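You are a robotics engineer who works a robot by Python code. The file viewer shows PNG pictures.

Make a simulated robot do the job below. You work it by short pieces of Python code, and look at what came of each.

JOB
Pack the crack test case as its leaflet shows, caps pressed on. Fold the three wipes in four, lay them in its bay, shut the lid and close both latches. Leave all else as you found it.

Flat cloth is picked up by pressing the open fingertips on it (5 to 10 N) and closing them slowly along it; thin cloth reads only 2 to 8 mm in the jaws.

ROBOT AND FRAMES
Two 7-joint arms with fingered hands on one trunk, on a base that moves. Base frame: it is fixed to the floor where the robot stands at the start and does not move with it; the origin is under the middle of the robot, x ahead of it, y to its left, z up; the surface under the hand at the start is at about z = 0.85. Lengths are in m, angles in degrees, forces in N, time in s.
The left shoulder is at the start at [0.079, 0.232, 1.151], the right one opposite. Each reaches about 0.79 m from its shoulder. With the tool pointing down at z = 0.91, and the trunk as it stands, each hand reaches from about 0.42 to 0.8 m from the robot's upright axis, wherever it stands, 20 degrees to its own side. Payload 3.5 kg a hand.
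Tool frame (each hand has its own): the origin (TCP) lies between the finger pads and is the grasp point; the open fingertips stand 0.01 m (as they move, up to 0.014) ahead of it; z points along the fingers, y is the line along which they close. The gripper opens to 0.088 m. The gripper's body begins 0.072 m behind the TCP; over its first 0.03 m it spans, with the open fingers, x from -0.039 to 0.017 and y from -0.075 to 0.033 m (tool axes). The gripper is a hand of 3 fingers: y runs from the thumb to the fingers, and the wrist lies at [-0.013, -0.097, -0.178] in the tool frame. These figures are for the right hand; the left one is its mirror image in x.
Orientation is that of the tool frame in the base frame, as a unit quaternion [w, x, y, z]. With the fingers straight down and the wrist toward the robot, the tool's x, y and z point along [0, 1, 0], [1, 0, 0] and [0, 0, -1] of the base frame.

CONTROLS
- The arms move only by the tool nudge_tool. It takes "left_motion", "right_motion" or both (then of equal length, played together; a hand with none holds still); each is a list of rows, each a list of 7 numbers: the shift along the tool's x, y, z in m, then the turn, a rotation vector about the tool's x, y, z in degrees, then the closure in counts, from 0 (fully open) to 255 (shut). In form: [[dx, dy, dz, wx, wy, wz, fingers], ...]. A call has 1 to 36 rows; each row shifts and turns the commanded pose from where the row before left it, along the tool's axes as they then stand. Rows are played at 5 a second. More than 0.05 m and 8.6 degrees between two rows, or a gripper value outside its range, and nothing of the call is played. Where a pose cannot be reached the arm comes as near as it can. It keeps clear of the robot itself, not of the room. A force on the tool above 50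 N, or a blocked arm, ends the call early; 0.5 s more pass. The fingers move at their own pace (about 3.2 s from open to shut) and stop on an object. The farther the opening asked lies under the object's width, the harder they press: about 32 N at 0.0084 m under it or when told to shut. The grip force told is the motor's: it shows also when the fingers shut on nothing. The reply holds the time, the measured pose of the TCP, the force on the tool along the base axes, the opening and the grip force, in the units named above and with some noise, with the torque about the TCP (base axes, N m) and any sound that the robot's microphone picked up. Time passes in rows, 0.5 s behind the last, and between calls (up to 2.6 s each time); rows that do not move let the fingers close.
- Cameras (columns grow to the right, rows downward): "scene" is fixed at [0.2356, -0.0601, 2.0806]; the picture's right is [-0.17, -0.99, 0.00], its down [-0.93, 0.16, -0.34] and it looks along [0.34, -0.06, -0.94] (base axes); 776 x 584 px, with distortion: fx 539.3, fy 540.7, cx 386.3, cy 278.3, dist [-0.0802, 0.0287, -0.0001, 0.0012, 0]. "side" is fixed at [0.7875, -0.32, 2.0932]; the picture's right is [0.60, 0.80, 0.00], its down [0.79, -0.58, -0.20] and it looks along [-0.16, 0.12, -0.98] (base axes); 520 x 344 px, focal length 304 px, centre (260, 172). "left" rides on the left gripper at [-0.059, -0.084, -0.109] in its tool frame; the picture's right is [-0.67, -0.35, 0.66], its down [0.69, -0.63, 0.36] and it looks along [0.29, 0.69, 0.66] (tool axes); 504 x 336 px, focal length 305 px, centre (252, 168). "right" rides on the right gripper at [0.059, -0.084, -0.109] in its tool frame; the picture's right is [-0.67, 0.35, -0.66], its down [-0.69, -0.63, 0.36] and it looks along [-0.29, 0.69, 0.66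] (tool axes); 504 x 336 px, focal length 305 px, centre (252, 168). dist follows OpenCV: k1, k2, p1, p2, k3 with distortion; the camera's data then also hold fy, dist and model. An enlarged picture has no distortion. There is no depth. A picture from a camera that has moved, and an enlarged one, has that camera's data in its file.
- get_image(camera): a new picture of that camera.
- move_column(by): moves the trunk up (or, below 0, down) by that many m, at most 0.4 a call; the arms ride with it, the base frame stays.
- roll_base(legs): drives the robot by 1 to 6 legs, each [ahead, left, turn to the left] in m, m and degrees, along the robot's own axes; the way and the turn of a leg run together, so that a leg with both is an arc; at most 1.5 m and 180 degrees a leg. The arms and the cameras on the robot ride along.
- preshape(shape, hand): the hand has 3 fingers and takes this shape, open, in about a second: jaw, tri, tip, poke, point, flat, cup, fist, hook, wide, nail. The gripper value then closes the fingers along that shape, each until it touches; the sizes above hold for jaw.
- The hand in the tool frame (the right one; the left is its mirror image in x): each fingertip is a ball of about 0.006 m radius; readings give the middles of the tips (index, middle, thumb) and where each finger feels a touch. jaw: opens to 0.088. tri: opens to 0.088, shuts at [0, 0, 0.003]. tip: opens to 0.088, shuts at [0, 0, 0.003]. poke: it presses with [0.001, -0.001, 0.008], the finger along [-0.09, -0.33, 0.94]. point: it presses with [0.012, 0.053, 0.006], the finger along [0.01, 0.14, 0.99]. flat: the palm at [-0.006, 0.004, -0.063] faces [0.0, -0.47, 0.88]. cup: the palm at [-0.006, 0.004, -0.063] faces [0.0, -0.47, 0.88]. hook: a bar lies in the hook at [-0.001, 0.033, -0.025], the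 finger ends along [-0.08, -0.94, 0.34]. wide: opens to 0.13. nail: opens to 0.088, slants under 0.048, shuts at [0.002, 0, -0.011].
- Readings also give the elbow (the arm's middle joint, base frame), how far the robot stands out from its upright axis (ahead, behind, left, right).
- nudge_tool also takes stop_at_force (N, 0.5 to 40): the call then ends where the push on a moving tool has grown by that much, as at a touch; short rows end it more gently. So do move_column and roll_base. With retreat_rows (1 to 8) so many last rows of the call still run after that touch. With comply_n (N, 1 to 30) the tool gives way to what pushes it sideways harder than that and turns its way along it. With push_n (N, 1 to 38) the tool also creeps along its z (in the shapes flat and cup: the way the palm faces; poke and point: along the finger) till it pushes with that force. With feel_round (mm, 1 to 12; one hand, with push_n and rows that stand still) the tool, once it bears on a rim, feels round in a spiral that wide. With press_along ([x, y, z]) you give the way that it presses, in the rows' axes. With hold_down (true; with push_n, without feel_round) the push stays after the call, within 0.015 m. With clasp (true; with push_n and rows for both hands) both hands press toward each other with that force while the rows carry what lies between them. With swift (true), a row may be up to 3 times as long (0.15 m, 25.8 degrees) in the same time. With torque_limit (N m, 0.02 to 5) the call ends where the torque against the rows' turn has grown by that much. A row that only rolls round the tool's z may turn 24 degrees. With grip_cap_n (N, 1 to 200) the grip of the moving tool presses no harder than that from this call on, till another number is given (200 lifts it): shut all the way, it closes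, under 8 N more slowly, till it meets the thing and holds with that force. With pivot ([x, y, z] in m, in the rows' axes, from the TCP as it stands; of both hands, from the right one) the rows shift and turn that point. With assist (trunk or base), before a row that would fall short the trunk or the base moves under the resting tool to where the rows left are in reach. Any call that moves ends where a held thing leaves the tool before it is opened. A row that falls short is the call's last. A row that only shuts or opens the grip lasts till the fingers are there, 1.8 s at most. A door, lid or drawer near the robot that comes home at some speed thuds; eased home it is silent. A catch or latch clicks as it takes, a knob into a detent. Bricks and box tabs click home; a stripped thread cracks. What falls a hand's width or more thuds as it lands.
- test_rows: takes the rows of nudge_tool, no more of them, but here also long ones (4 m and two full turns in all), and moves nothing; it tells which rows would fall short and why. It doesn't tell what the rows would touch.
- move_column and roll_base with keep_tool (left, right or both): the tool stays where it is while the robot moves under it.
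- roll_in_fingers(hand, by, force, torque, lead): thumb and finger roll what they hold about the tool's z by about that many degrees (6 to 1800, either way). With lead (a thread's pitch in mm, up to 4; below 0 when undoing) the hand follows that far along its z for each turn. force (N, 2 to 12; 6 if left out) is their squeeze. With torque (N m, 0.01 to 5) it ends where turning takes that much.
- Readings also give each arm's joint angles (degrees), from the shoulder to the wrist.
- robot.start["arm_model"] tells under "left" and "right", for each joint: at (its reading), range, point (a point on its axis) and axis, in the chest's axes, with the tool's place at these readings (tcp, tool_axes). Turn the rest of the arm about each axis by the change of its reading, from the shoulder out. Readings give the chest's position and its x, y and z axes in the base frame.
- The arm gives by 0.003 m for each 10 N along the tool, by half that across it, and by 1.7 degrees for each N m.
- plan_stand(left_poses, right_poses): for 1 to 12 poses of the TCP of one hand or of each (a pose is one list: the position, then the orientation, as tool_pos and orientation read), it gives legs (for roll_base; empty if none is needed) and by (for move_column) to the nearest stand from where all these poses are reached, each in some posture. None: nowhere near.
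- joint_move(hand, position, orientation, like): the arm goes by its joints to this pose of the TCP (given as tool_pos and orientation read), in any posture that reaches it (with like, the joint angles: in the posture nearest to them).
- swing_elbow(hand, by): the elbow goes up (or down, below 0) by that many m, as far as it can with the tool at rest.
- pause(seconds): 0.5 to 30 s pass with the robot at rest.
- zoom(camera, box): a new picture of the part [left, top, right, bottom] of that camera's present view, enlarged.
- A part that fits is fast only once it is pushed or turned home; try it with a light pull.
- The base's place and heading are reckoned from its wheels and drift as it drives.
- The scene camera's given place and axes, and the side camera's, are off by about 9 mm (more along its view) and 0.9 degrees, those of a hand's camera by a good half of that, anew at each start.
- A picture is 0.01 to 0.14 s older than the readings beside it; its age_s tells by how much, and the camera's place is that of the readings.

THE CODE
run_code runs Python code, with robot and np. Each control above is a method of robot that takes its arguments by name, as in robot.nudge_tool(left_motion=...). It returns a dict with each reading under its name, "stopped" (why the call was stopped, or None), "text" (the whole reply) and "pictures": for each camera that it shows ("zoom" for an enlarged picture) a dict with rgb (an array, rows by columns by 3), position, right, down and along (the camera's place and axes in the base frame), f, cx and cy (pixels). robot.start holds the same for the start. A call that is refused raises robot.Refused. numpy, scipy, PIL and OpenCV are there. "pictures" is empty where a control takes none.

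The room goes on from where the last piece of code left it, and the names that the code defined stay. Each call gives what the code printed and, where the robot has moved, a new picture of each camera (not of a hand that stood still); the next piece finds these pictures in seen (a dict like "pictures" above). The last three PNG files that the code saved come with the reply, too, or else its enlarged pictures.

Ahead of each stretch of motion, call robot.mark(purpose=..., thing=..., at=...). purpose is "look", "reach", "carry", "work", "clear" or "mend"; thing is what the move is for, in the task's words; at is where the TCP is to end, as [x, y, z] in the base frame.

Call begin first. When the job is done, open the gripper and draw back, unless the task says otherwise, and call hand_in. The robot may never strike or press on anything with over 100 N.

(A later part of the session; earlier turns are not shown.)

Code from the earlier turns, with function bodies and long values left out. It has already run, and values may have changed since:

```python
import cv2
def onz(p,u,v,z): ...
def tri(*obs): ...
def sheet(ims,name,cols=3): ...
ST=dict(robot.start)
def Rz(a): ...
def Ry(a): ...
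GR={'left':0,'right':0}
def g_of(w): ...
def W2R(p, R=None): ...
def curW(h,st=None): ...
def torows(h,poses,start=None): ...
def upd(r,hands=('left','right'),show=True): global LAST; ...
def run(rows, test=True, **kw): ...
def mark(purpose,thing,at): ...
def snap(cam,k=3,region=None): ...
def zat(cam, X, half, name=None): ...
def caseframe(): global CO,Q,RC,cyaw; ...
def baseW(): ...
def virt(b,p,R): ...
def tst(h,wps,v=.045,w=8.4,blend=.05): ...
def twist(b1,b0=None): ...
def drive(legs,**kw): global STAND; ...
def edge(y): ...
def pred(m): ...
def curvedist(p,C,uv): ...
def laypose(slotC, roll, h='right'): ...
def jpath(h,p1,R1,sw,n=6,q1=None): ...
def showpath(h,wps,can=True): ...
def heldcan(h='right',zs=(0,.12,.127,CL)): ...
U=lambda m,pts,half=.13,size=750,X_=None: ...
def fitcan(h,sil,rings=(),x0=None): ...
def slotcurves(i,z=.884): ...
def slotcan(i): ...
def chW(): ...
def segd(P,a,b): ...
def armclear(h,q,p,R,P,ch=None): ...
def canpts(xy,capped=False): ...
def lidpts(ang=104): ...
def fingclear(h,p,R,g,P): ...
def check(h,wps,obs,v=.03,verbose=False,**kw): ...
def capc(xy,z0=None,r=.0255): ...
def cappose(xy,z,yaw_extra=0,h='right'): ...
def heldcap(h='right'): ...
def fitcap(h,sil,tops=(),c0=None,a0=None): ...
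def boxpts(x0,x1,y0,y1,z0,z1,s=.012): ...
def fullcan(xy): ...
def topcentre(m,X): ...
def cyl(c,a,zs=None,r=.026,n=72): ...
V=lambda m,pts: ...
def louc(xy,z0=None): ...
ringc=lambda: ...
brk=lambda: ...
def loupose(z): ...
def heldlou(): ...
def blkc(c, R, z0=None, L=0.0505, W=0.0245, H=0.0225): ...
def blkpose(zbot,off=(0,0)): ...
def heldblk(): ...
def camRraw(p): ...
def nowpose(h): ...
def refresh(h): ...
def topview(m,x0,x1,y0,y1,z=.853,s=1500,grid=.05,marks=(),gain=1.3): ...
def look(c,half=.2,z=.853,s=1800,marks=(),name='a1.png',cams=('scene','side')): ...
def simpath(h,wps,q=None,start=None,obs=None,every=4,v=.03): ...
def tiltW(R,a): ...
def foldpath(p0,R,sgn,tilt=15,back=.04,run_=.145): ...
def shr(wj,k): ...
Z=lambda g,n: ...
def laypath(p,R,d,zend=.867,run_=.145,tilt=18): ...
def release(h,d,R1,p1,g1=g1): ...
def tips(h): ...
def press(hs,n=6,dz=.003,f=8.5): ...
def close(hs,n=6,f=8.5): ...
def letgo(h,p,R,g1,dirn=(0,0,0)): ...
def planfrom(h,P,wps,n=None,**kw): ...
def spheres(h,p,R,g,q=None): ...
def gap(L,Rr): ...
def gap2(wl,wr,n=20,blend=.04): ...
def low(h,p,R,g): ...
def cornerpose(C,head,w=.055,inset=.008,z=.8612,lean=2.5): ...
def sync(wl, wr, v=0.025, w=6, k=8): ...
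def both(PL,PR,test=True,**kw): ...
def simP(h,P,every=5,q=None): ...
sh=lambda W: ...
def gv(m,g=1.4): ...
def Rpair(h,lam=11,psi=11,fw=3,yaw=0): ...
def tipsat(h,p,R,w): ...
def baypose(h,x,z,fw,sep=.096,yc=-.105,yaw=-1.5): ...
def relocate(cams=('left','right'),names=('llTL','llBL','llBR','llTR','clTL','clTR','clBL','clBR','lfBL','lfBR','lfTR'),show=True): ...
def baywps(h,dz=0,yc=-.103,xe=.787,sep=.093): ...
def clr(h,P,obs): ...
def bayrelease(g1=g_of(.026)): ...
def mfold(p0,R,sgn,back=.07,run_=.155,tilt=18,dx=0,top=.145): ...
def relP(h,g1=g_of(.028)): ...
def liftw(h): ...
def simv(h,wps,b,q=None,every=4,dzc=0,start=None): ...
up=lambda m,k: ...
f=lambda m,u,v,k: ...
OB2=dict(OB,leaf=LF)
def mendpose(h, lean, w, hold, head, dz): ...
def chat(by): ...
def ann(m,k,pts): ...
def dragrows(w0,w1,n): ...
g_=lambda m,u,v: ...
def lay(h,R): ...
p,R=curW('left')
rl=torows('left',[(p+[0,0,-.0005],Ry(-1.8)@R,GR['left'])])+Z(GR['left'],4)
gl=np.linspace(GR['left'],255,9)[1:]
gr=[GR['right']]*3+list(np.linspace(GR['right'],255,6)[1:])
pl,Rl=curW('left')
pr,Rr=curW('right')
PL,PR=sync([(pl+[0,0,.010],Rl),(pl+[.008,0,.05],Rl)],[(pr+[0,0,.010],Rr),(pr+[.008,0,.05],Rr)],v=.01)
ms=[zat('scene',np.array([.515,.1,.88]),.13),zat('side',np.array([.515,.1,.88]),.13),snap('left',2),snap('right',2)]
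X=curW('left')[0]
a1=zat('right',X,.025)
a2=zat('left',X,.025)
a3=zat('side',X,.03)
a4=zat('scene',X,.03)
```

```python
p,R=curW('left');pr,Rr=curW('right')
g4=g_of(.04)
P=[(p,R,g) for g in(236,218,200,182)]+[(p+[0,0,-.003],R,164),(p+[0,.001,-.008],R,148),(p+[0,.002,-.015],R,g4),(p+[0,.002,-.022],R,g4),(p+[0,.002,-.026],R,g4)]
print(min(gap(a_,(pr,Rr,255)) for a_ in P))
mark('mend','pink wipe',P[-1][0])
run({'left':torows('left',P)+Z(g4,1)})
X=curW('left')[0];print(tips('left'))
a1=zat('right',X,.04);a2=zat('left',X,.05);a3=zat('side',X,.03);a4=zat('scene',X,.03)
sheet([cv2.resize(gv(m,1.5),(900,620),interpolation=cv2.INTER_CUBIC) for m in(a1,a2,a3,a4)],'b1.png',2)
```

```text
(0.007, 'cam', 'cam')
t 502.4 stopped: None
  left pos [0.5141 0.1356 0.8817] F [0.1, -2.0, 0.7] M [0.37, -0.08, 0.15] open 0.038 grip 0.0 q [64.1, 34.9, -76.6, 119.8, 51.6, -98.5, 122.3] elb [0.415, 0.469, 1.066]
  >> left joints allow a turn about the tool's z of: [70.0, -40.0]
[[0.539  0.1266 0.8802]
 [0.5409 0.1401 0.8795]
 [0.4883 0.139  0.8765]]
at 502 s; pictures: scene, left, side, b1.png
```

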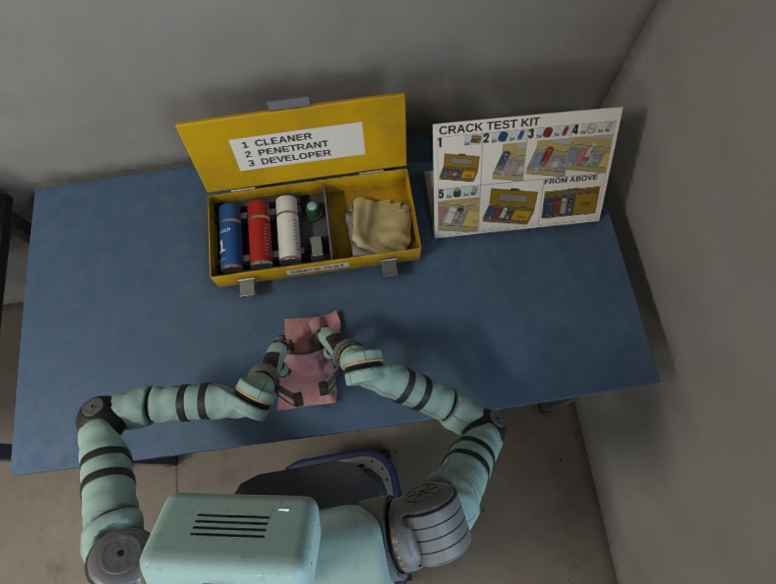

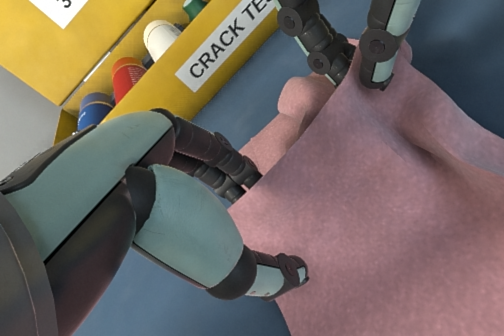

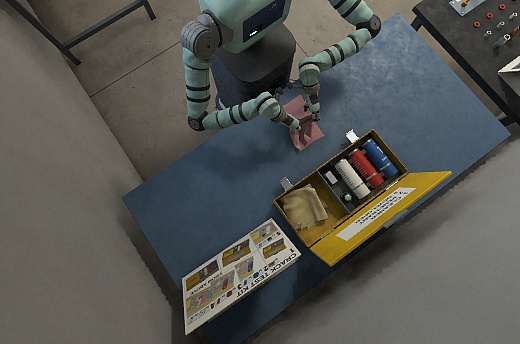

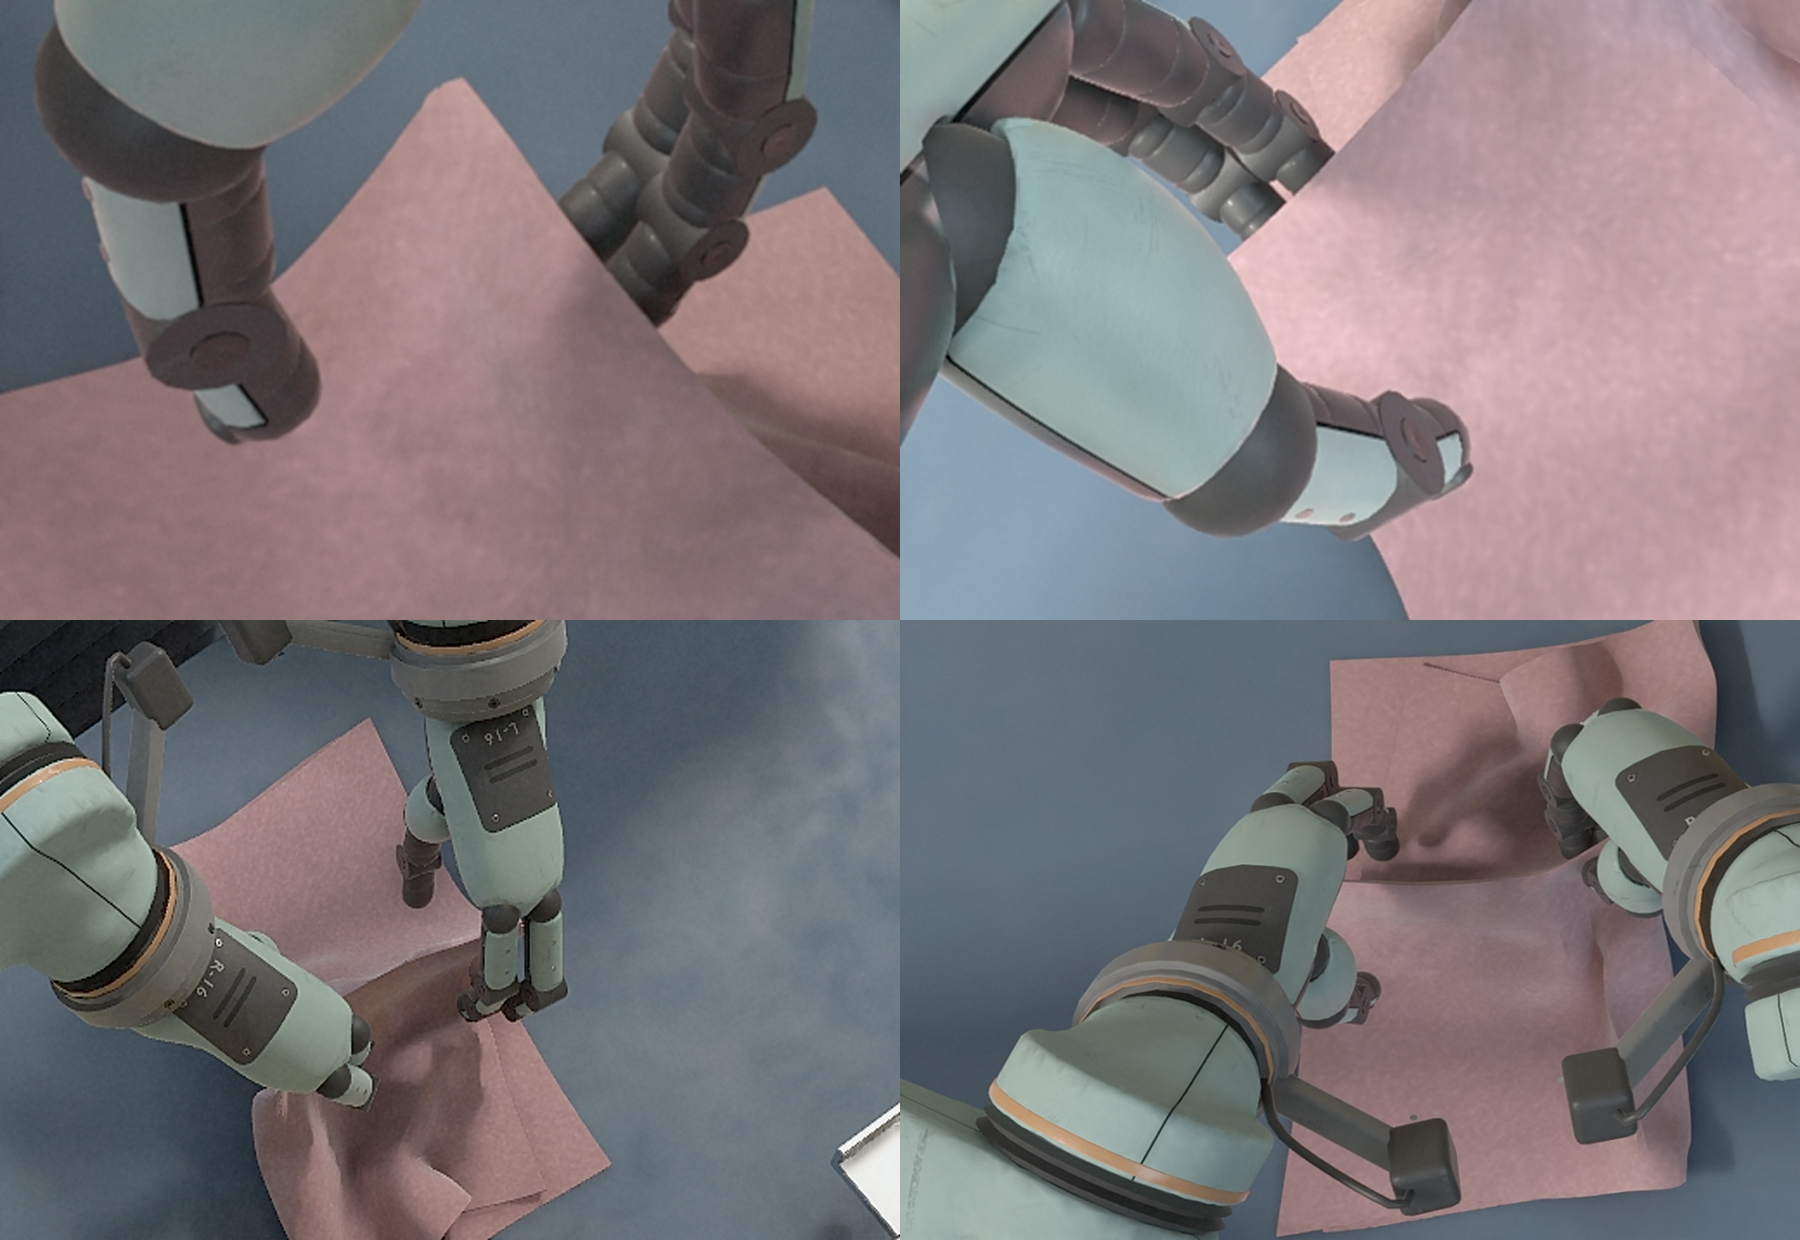

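```python
p,R=curW('left')
gs=np.linspace(GR['left'],255,9)[1:]
P=[(p+np.array([.002,0,.002])*min(1,(i+1)/4),R,g) for i,g in enumerate(gs)]
run({'left':torows('left',P)+Z(255,2)})
X=curW('left')[0];print(tips('left'))
a1=zat('right',X,.04);a2=zat('left',X,.05);a3=zat('side',X,.03);a4=zat('scene',X,.03)
sheet([cv2.resize(gv(m,1.5),(900,620),interpolation=cv2.INTER_CUBIC) for m in(a1,a2,a3,a4)],'b1.png',2)
```

```text
t 505.6 stopped: None
  left pos [0.5164 0.1354 0.8841] F [0.8, -1.0, 2.5] M [0.21, 0.16, -0.07] open 0.0055 grip 32.3 q [64.4, 35.0, -76.3, 119.7, 52.0, -98.3, 122.0] elb [0.416, 0.469, 1.068]
  >> left joints allow a turn about the tool's z of: [70.0, -40.0]
[[0.5241 0.1292 0.8821]
 [0.5247 0.1445 0.8819]
 [0.5121 0.135  0.8837]]
at 506 s; pictures: scene, left, side, b1.png
```

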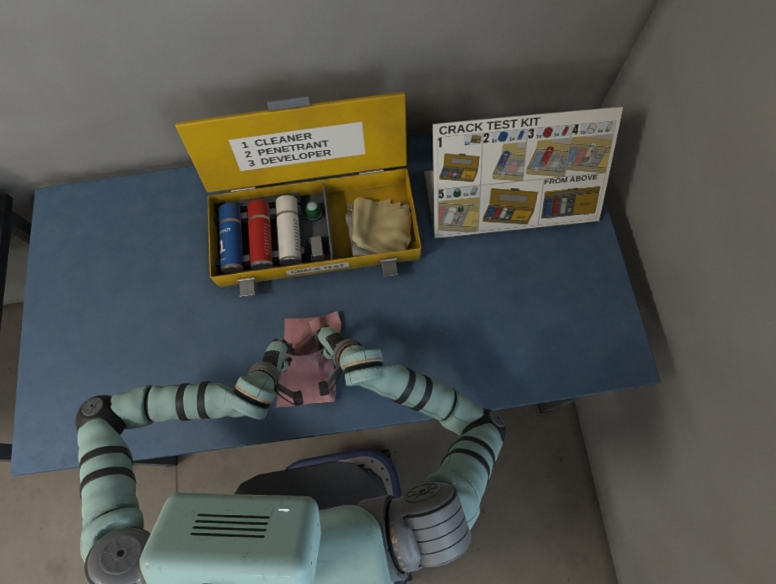

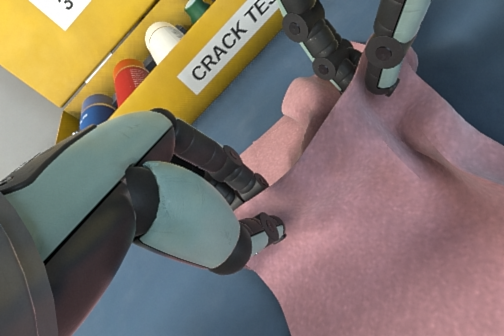

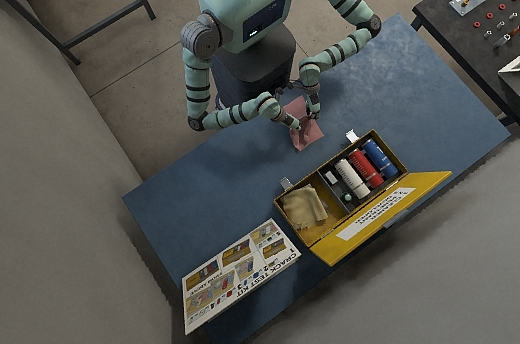

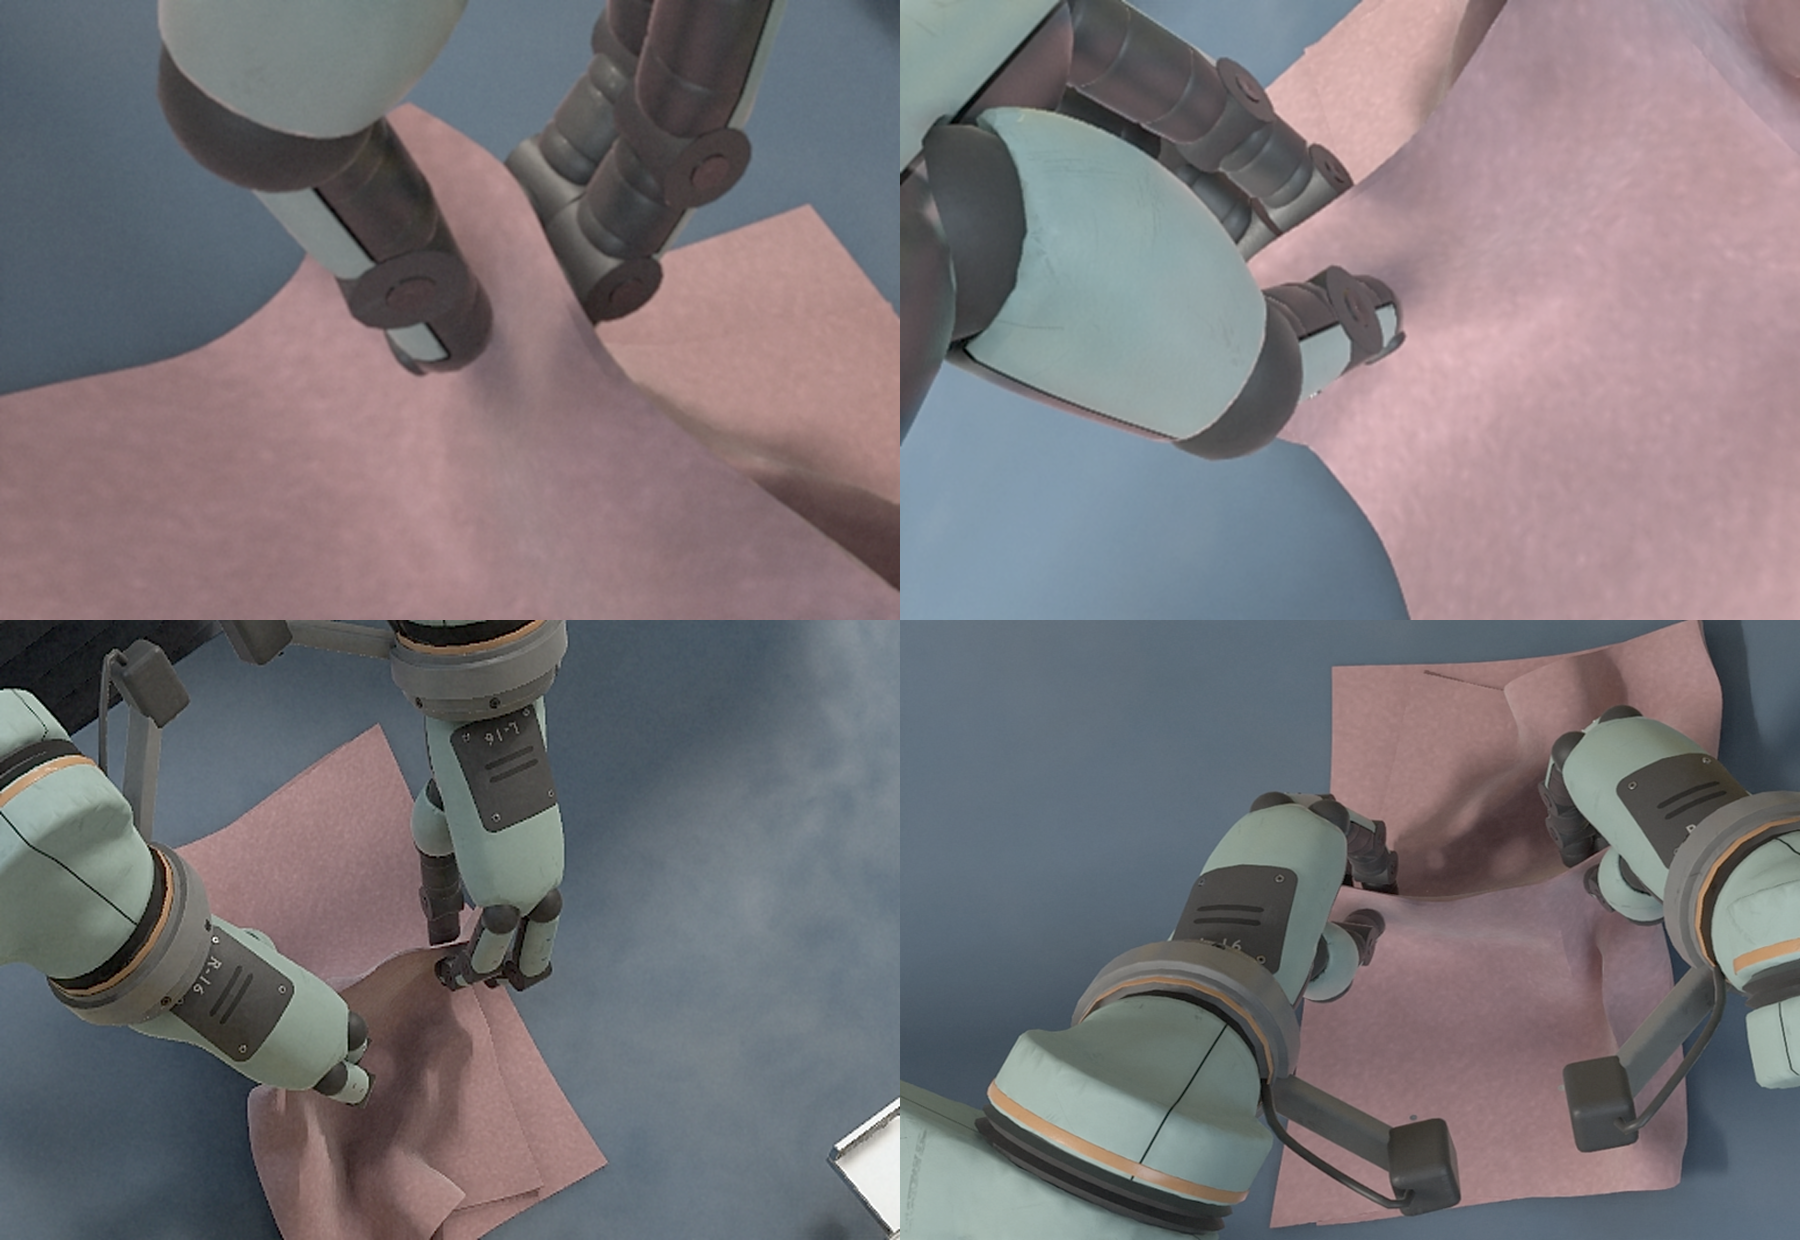

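```python
def pk(h,x,z,fw,yc,yaw=0,sep=.0852,dzl=-.008):
    if h=='left': return np.array([x,yc,z+dzl])+Rz(yaw)@[0,sep/2,0],Rpair('left',8,9,fw+2,yaw)
    return np.array([x,yc,z])+Rz(yaw)@[0,-sep/2,0],Rpair('right',16,16,fw-1,yaw)
wl,wr=[[pk(h,.53,.955,1,.098,dzl=-.012,sep=.0845),pk(h,.555,1.02,3,.108),pk(h,.60,1.085,6,.12,-1.5)] for h in('left','right')]
PL,PR=sync(wl,wr,v=.018)
print(len(PL),min(gap(a_,b_) for a_,b_ in zip(PL,PR)))
mark('work','pink wipe',PR[-1][0])
both(PL,PR)
ms=[zat('scene',np.array([.60,.12,1.0]),.14),zat('side',np.array([.60,.12,1.0]),.14),snap('left',2),snap('right',2)]
sheet([cv2.resize(gv(m,1.2),(900,640)) for m in ms],'b1.png',2)
```

```text
14 (0.012, 'cam', 'cam')
t 509.2 stopped: None
  left pos [0.6012 0.163  1.0769] F [-1.2, -2.2, 0.8] M [0.09, -0.32, 0.11] open 0.0052 grip 32.0 q [82.8, 45.7, -58.8, 115.8, 78.7, -98.4, 106.8] elb [0.437, 0.491, 1.186]
  right pos [0.5984 0.0782 1.0854] F [-1.5, 2.2, 0.2] M [0.11, -0.27, -0.19] open 0.0029 grip 31.6 q [57.9, 35.1, -25.9, 118.9, 80.0, -112.2, 89.1] elb [0.398, -0.22, 1.061]
  >> left joints allow a turn about the tool's z of: [150.0, -50.0] | right joints allow a turn about the tool's z of: [50.0, -130.0]
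at 510 s; pictures: scene, right, left, side, b1.png
```

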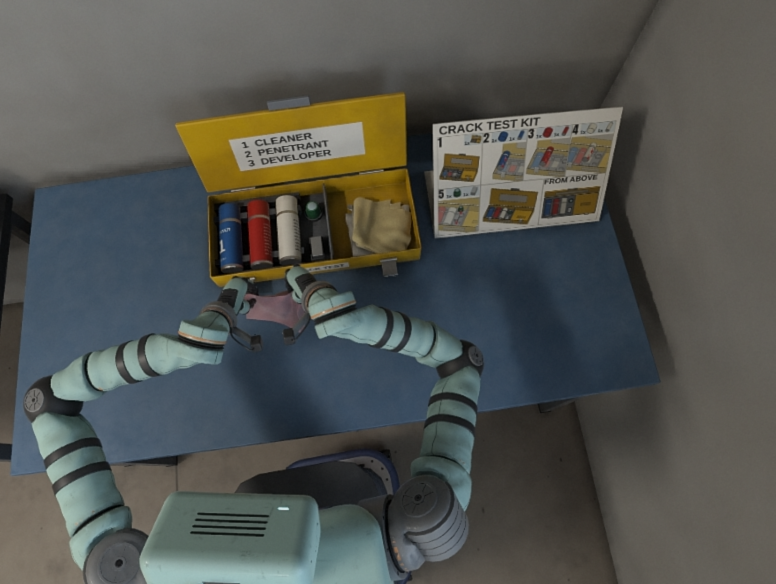

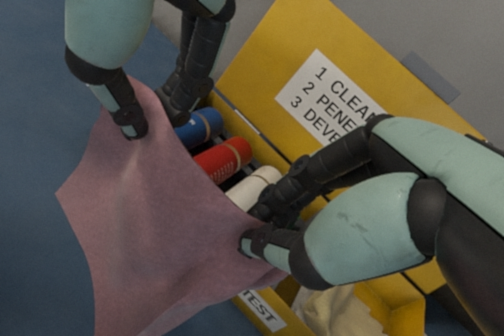

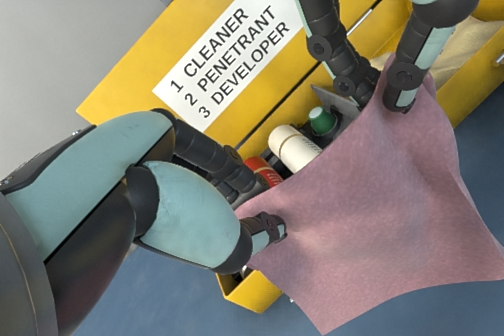

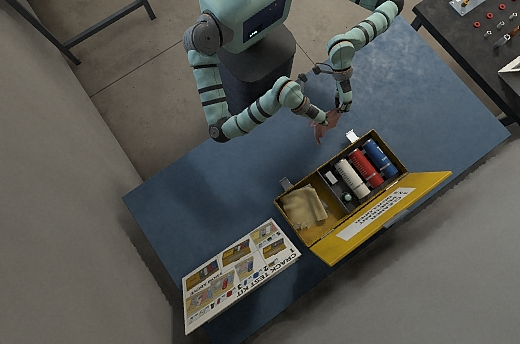

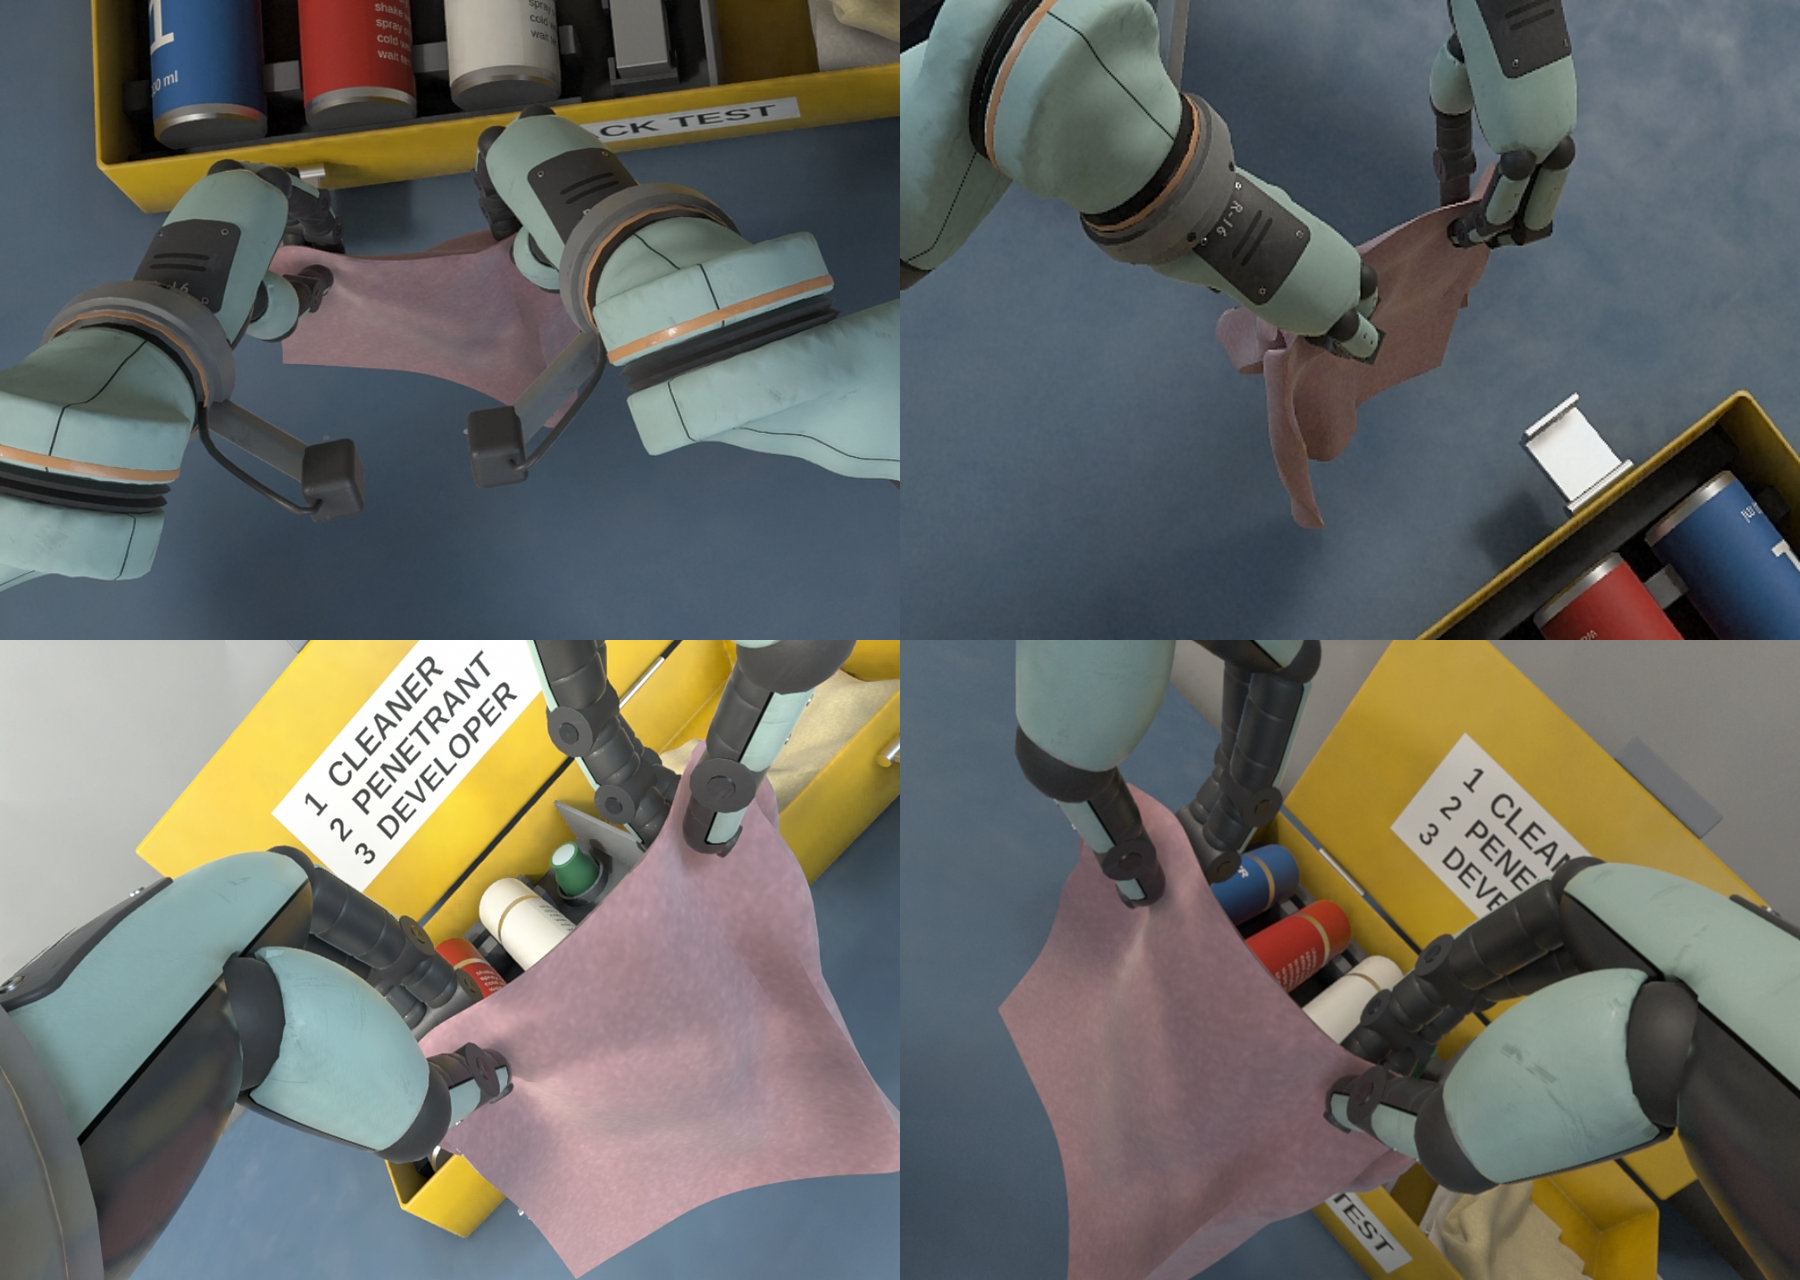

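```python
print('near corner',tri(g_(ms[0],283,364),g_(ms[2],577,638),g_(ms[3],99,370)))
print('near spine',tri(g_(ms[0],555,427),g_(ms[1],325,320)))
for z in(.95,.97): print('far tip',onz(*g_(ms[1],422,527),z),'far corners',onz(*g_(ms[1],542,366),z),onz(*g_(ms[1],567,306),z))
mark('carry','pink wipe',[.78,-.15,.92])
drive([twist([.122,-.092,0])])
for h in('left','right'): print(curW(h)[0],ST[h+'_opening'])
ms=relocate()
look((.82,-.105),.13,z=.885,s=3400,name='b2.png')
```

```text
near corner (array([0.604 , 0.2041, 0.9579]), [0.001483805660083301, 0.00046440375459235405, 0.001023536629767482])
near spine (array([0.5556, 0.0897, 0.9559]), [0.0005095849881178628, 0.0005095849881178926])
far tip [0.6593 0.0668 0.95  ] far corners [0.6357 0.1621 0.95  ] [0.621  0.1904 0.95  ]
far tip [0.6616 0.0601 0.97  ] far corners [0.6384 0.1536 0.97  ] [0.6239 0.1815 0.97  ]
t 512.4 stopped: None
  left pos [ 0.6245 -0.0642  1.0768] F [0.7, -1.8, -0.2] M [0.06, -0.14, 0.04] open 0.0052 grip 32.2 q [82.8, 45.7, -58.8, 115.9, 78.6, -98.5, 106.9] elb [0.459, 0.265, 1.186]
  right pos [ 0.622  -0.1489  1.0852] F [0.0, 0.6, -0.8] M [0.19, -0.15, 0.13] open 0.0029 grip 32.5 q [57.9, 35.1, -25.9, 118.9, 79.9, -112.1, 89.0] elb [0.417, -0.446, 1.06]
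base [ 0.1234 -0.0856 -0.2416] chest [0.1201, -0.0886, 1.1845] [0.54, 0.26, 0.42, 0.43]
[ 0.6245 -0.0642  1.0768] 0.0052
[ 0.622  -0.1489  1.0852] 0.0029
left llTL 106 412
left llBL 220 482
left llBR 473 214
left llTR 375 117
left clTR 615 531
left clBR 640 549
left lfBL 856 260
right llBL 341 20
right llBR 602 267
right llTR 695 166
right clTL 101 208
right clTR 272 388
right clBL 95 242
right clBR 257 415
right lfBL 542 636
at 514 s; pictures: scene, right, left, side, b1.png, b2.png
```

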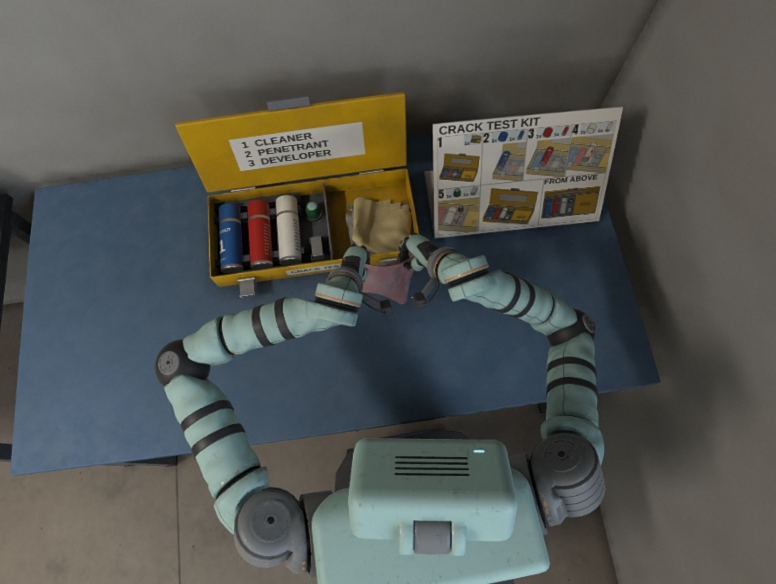

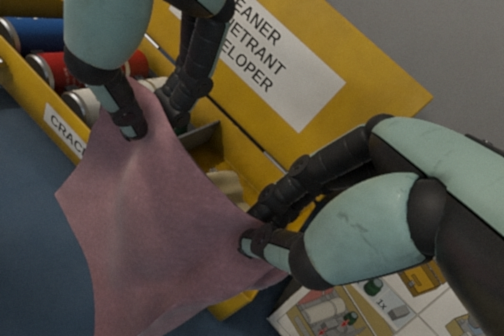

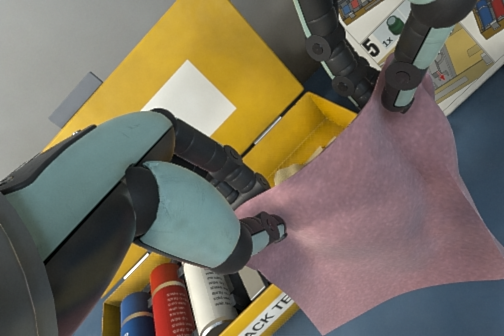

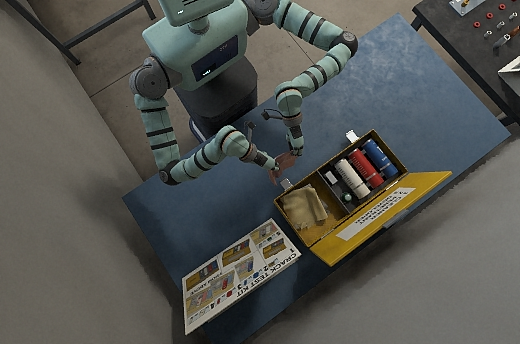

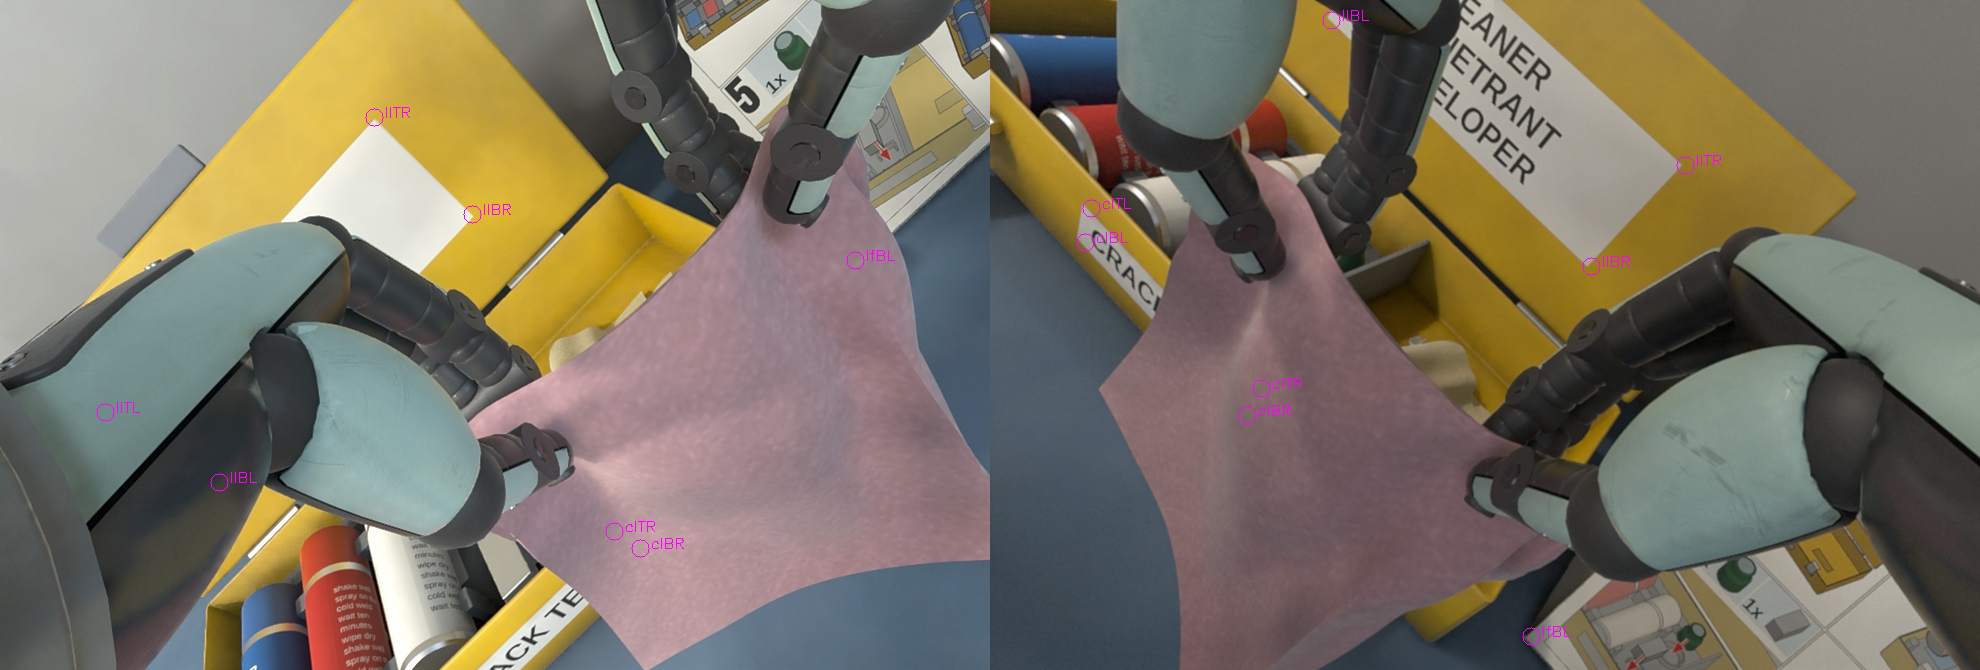

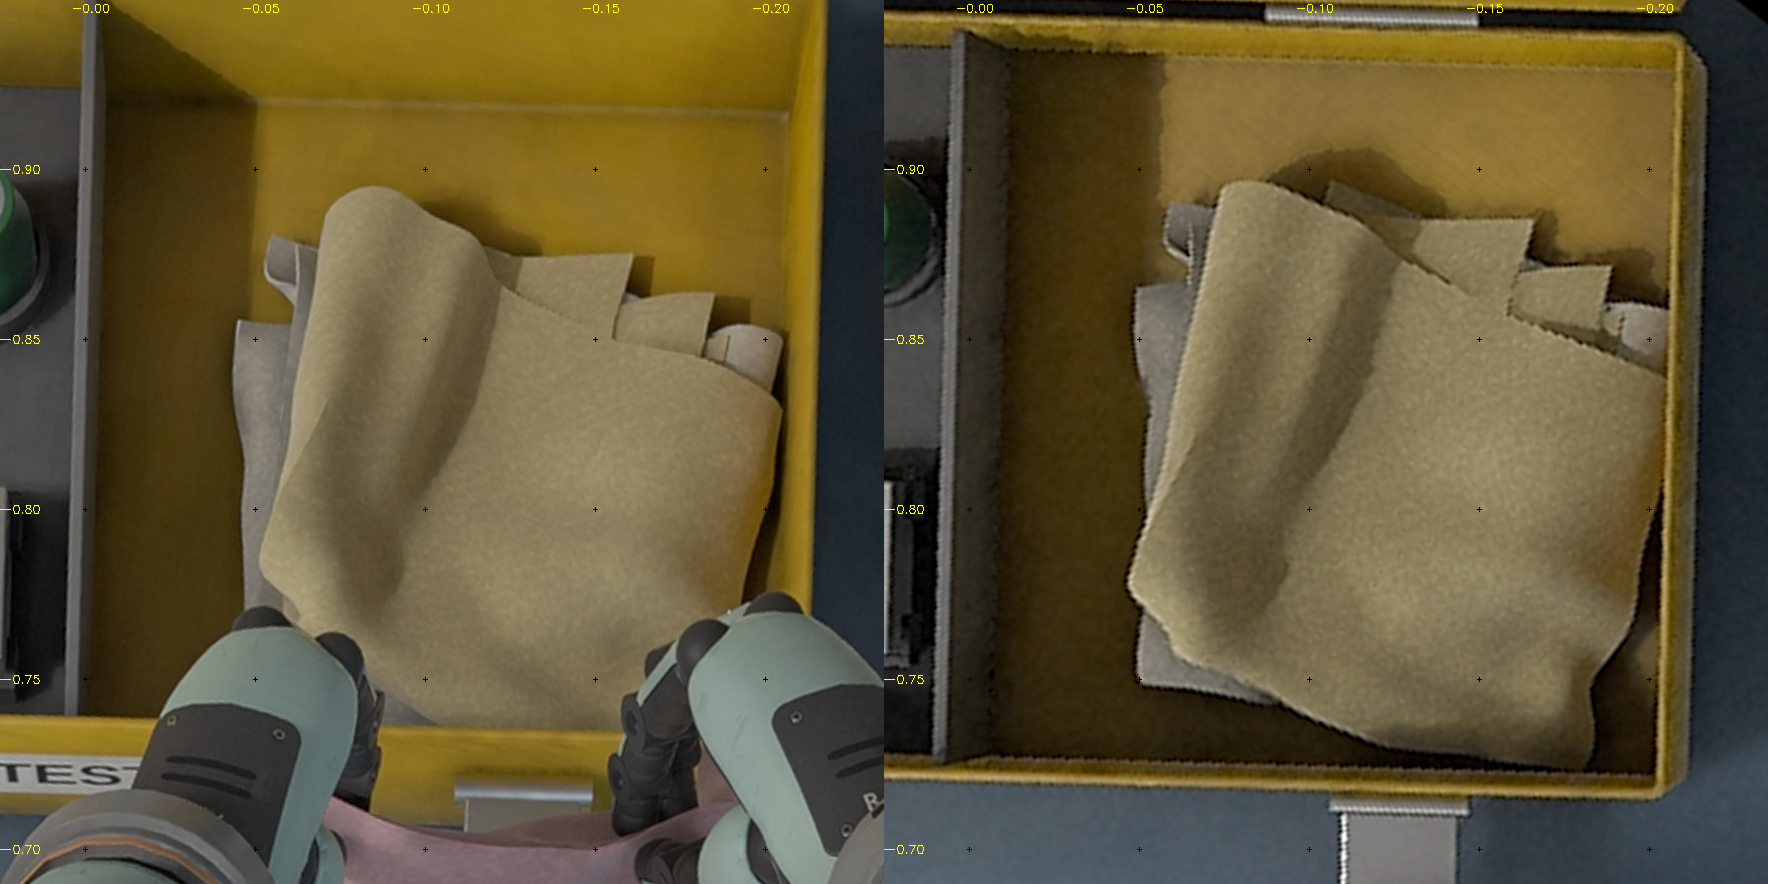

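```python
K=[(.70,1.095,11,-.008),(.80,1.085,20,-.008),(.862,1.05,27,-.008),(.878,1.018,29,-.007)]
K2=[(.862,1.0,29,-.006),(.825,.968,27,-.004),(.79,.928,22,0),(.776,.913,19,.003)]
W=lambda h,K:[pk(h,x,z,fw,-.108,-1.5,dzl=d,sep=np.sqrt(.0853**2-(d+.0)**2)) for x,z,fw,d in K]
PL,PR=sync(W('left',K+K2),W('right',K+K2),v=.022)
print(len(PL),clr('left',PL,OB2),clr('right',PR,OB2),min(gap(a_,b_) for a_,b_ in zip(PL,PR)))
print(robot.test_rows(left_motion=torows('left',PL),right_motion=torows('right',PR))['text'][:200])
PL,PR=sync(W('left',K),W('right',K),v=.022)
mark('carry','pink wipe',[.776,-.15,.913])
both(PL,PR)
X=np.array([.87,-.105,.93])
ms=[zat('scene',X,.13),zat('side',X,.13),snap('left',2),snap('right',2)]
sheet([cv2.resize(gv(m,1.3),(900,640)) for m in ms],'b1.png',2)
```

```text
22 {'case': (0.02, 't', 21), 'lid': (0.076, 'f', 13), 'leaf': (0.175, 'f', 21)} {'case': (0.019, 't', 21), 'lid': (0.075, 'f', 13), 'leaf': (0.07, 'palm', 14)} (0.01, 'cam', 'cam')
every row is in reach
left fingertips at the last pose, as now bent (base frame): [[0.779, -0.082, 0.917], [0.782, -0.069, 0.917], [0.768, -0.075, 0.915]]
right fingertips at the last pose, as now ben
t 520.7 stopped: None
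  left pos [ 0.8797 -0.065   1.0116] F [-0.4, -1.8, 2.5] M [0.3, 0.07, 0.42] open 0.0049 grip 31.5 q [79.3, 22.3, -59.9, 51.7, 30.8, -39.4, 69.2] elb [0.474, 0.157, 1.126]
  right pos [ 0.8774 -0.1497  1.018 ] F [-0.9, 3.4, -1.7] M [0.15, -0.24, -0.17] open 0.0026 grip 31.7 q [67.8, 20.4, -29.0, 54.9, 44.7, -40.6, 28.2] elb [0.45, -0.359, 1.077]
  >> left joints allow a turn about the tool's z of: [20.0, -50.0] | right joints allow a turn about the tool's z of: [70.0, -10.0]
at 521 s; pictures: scene, right, left, side, b1.png
```

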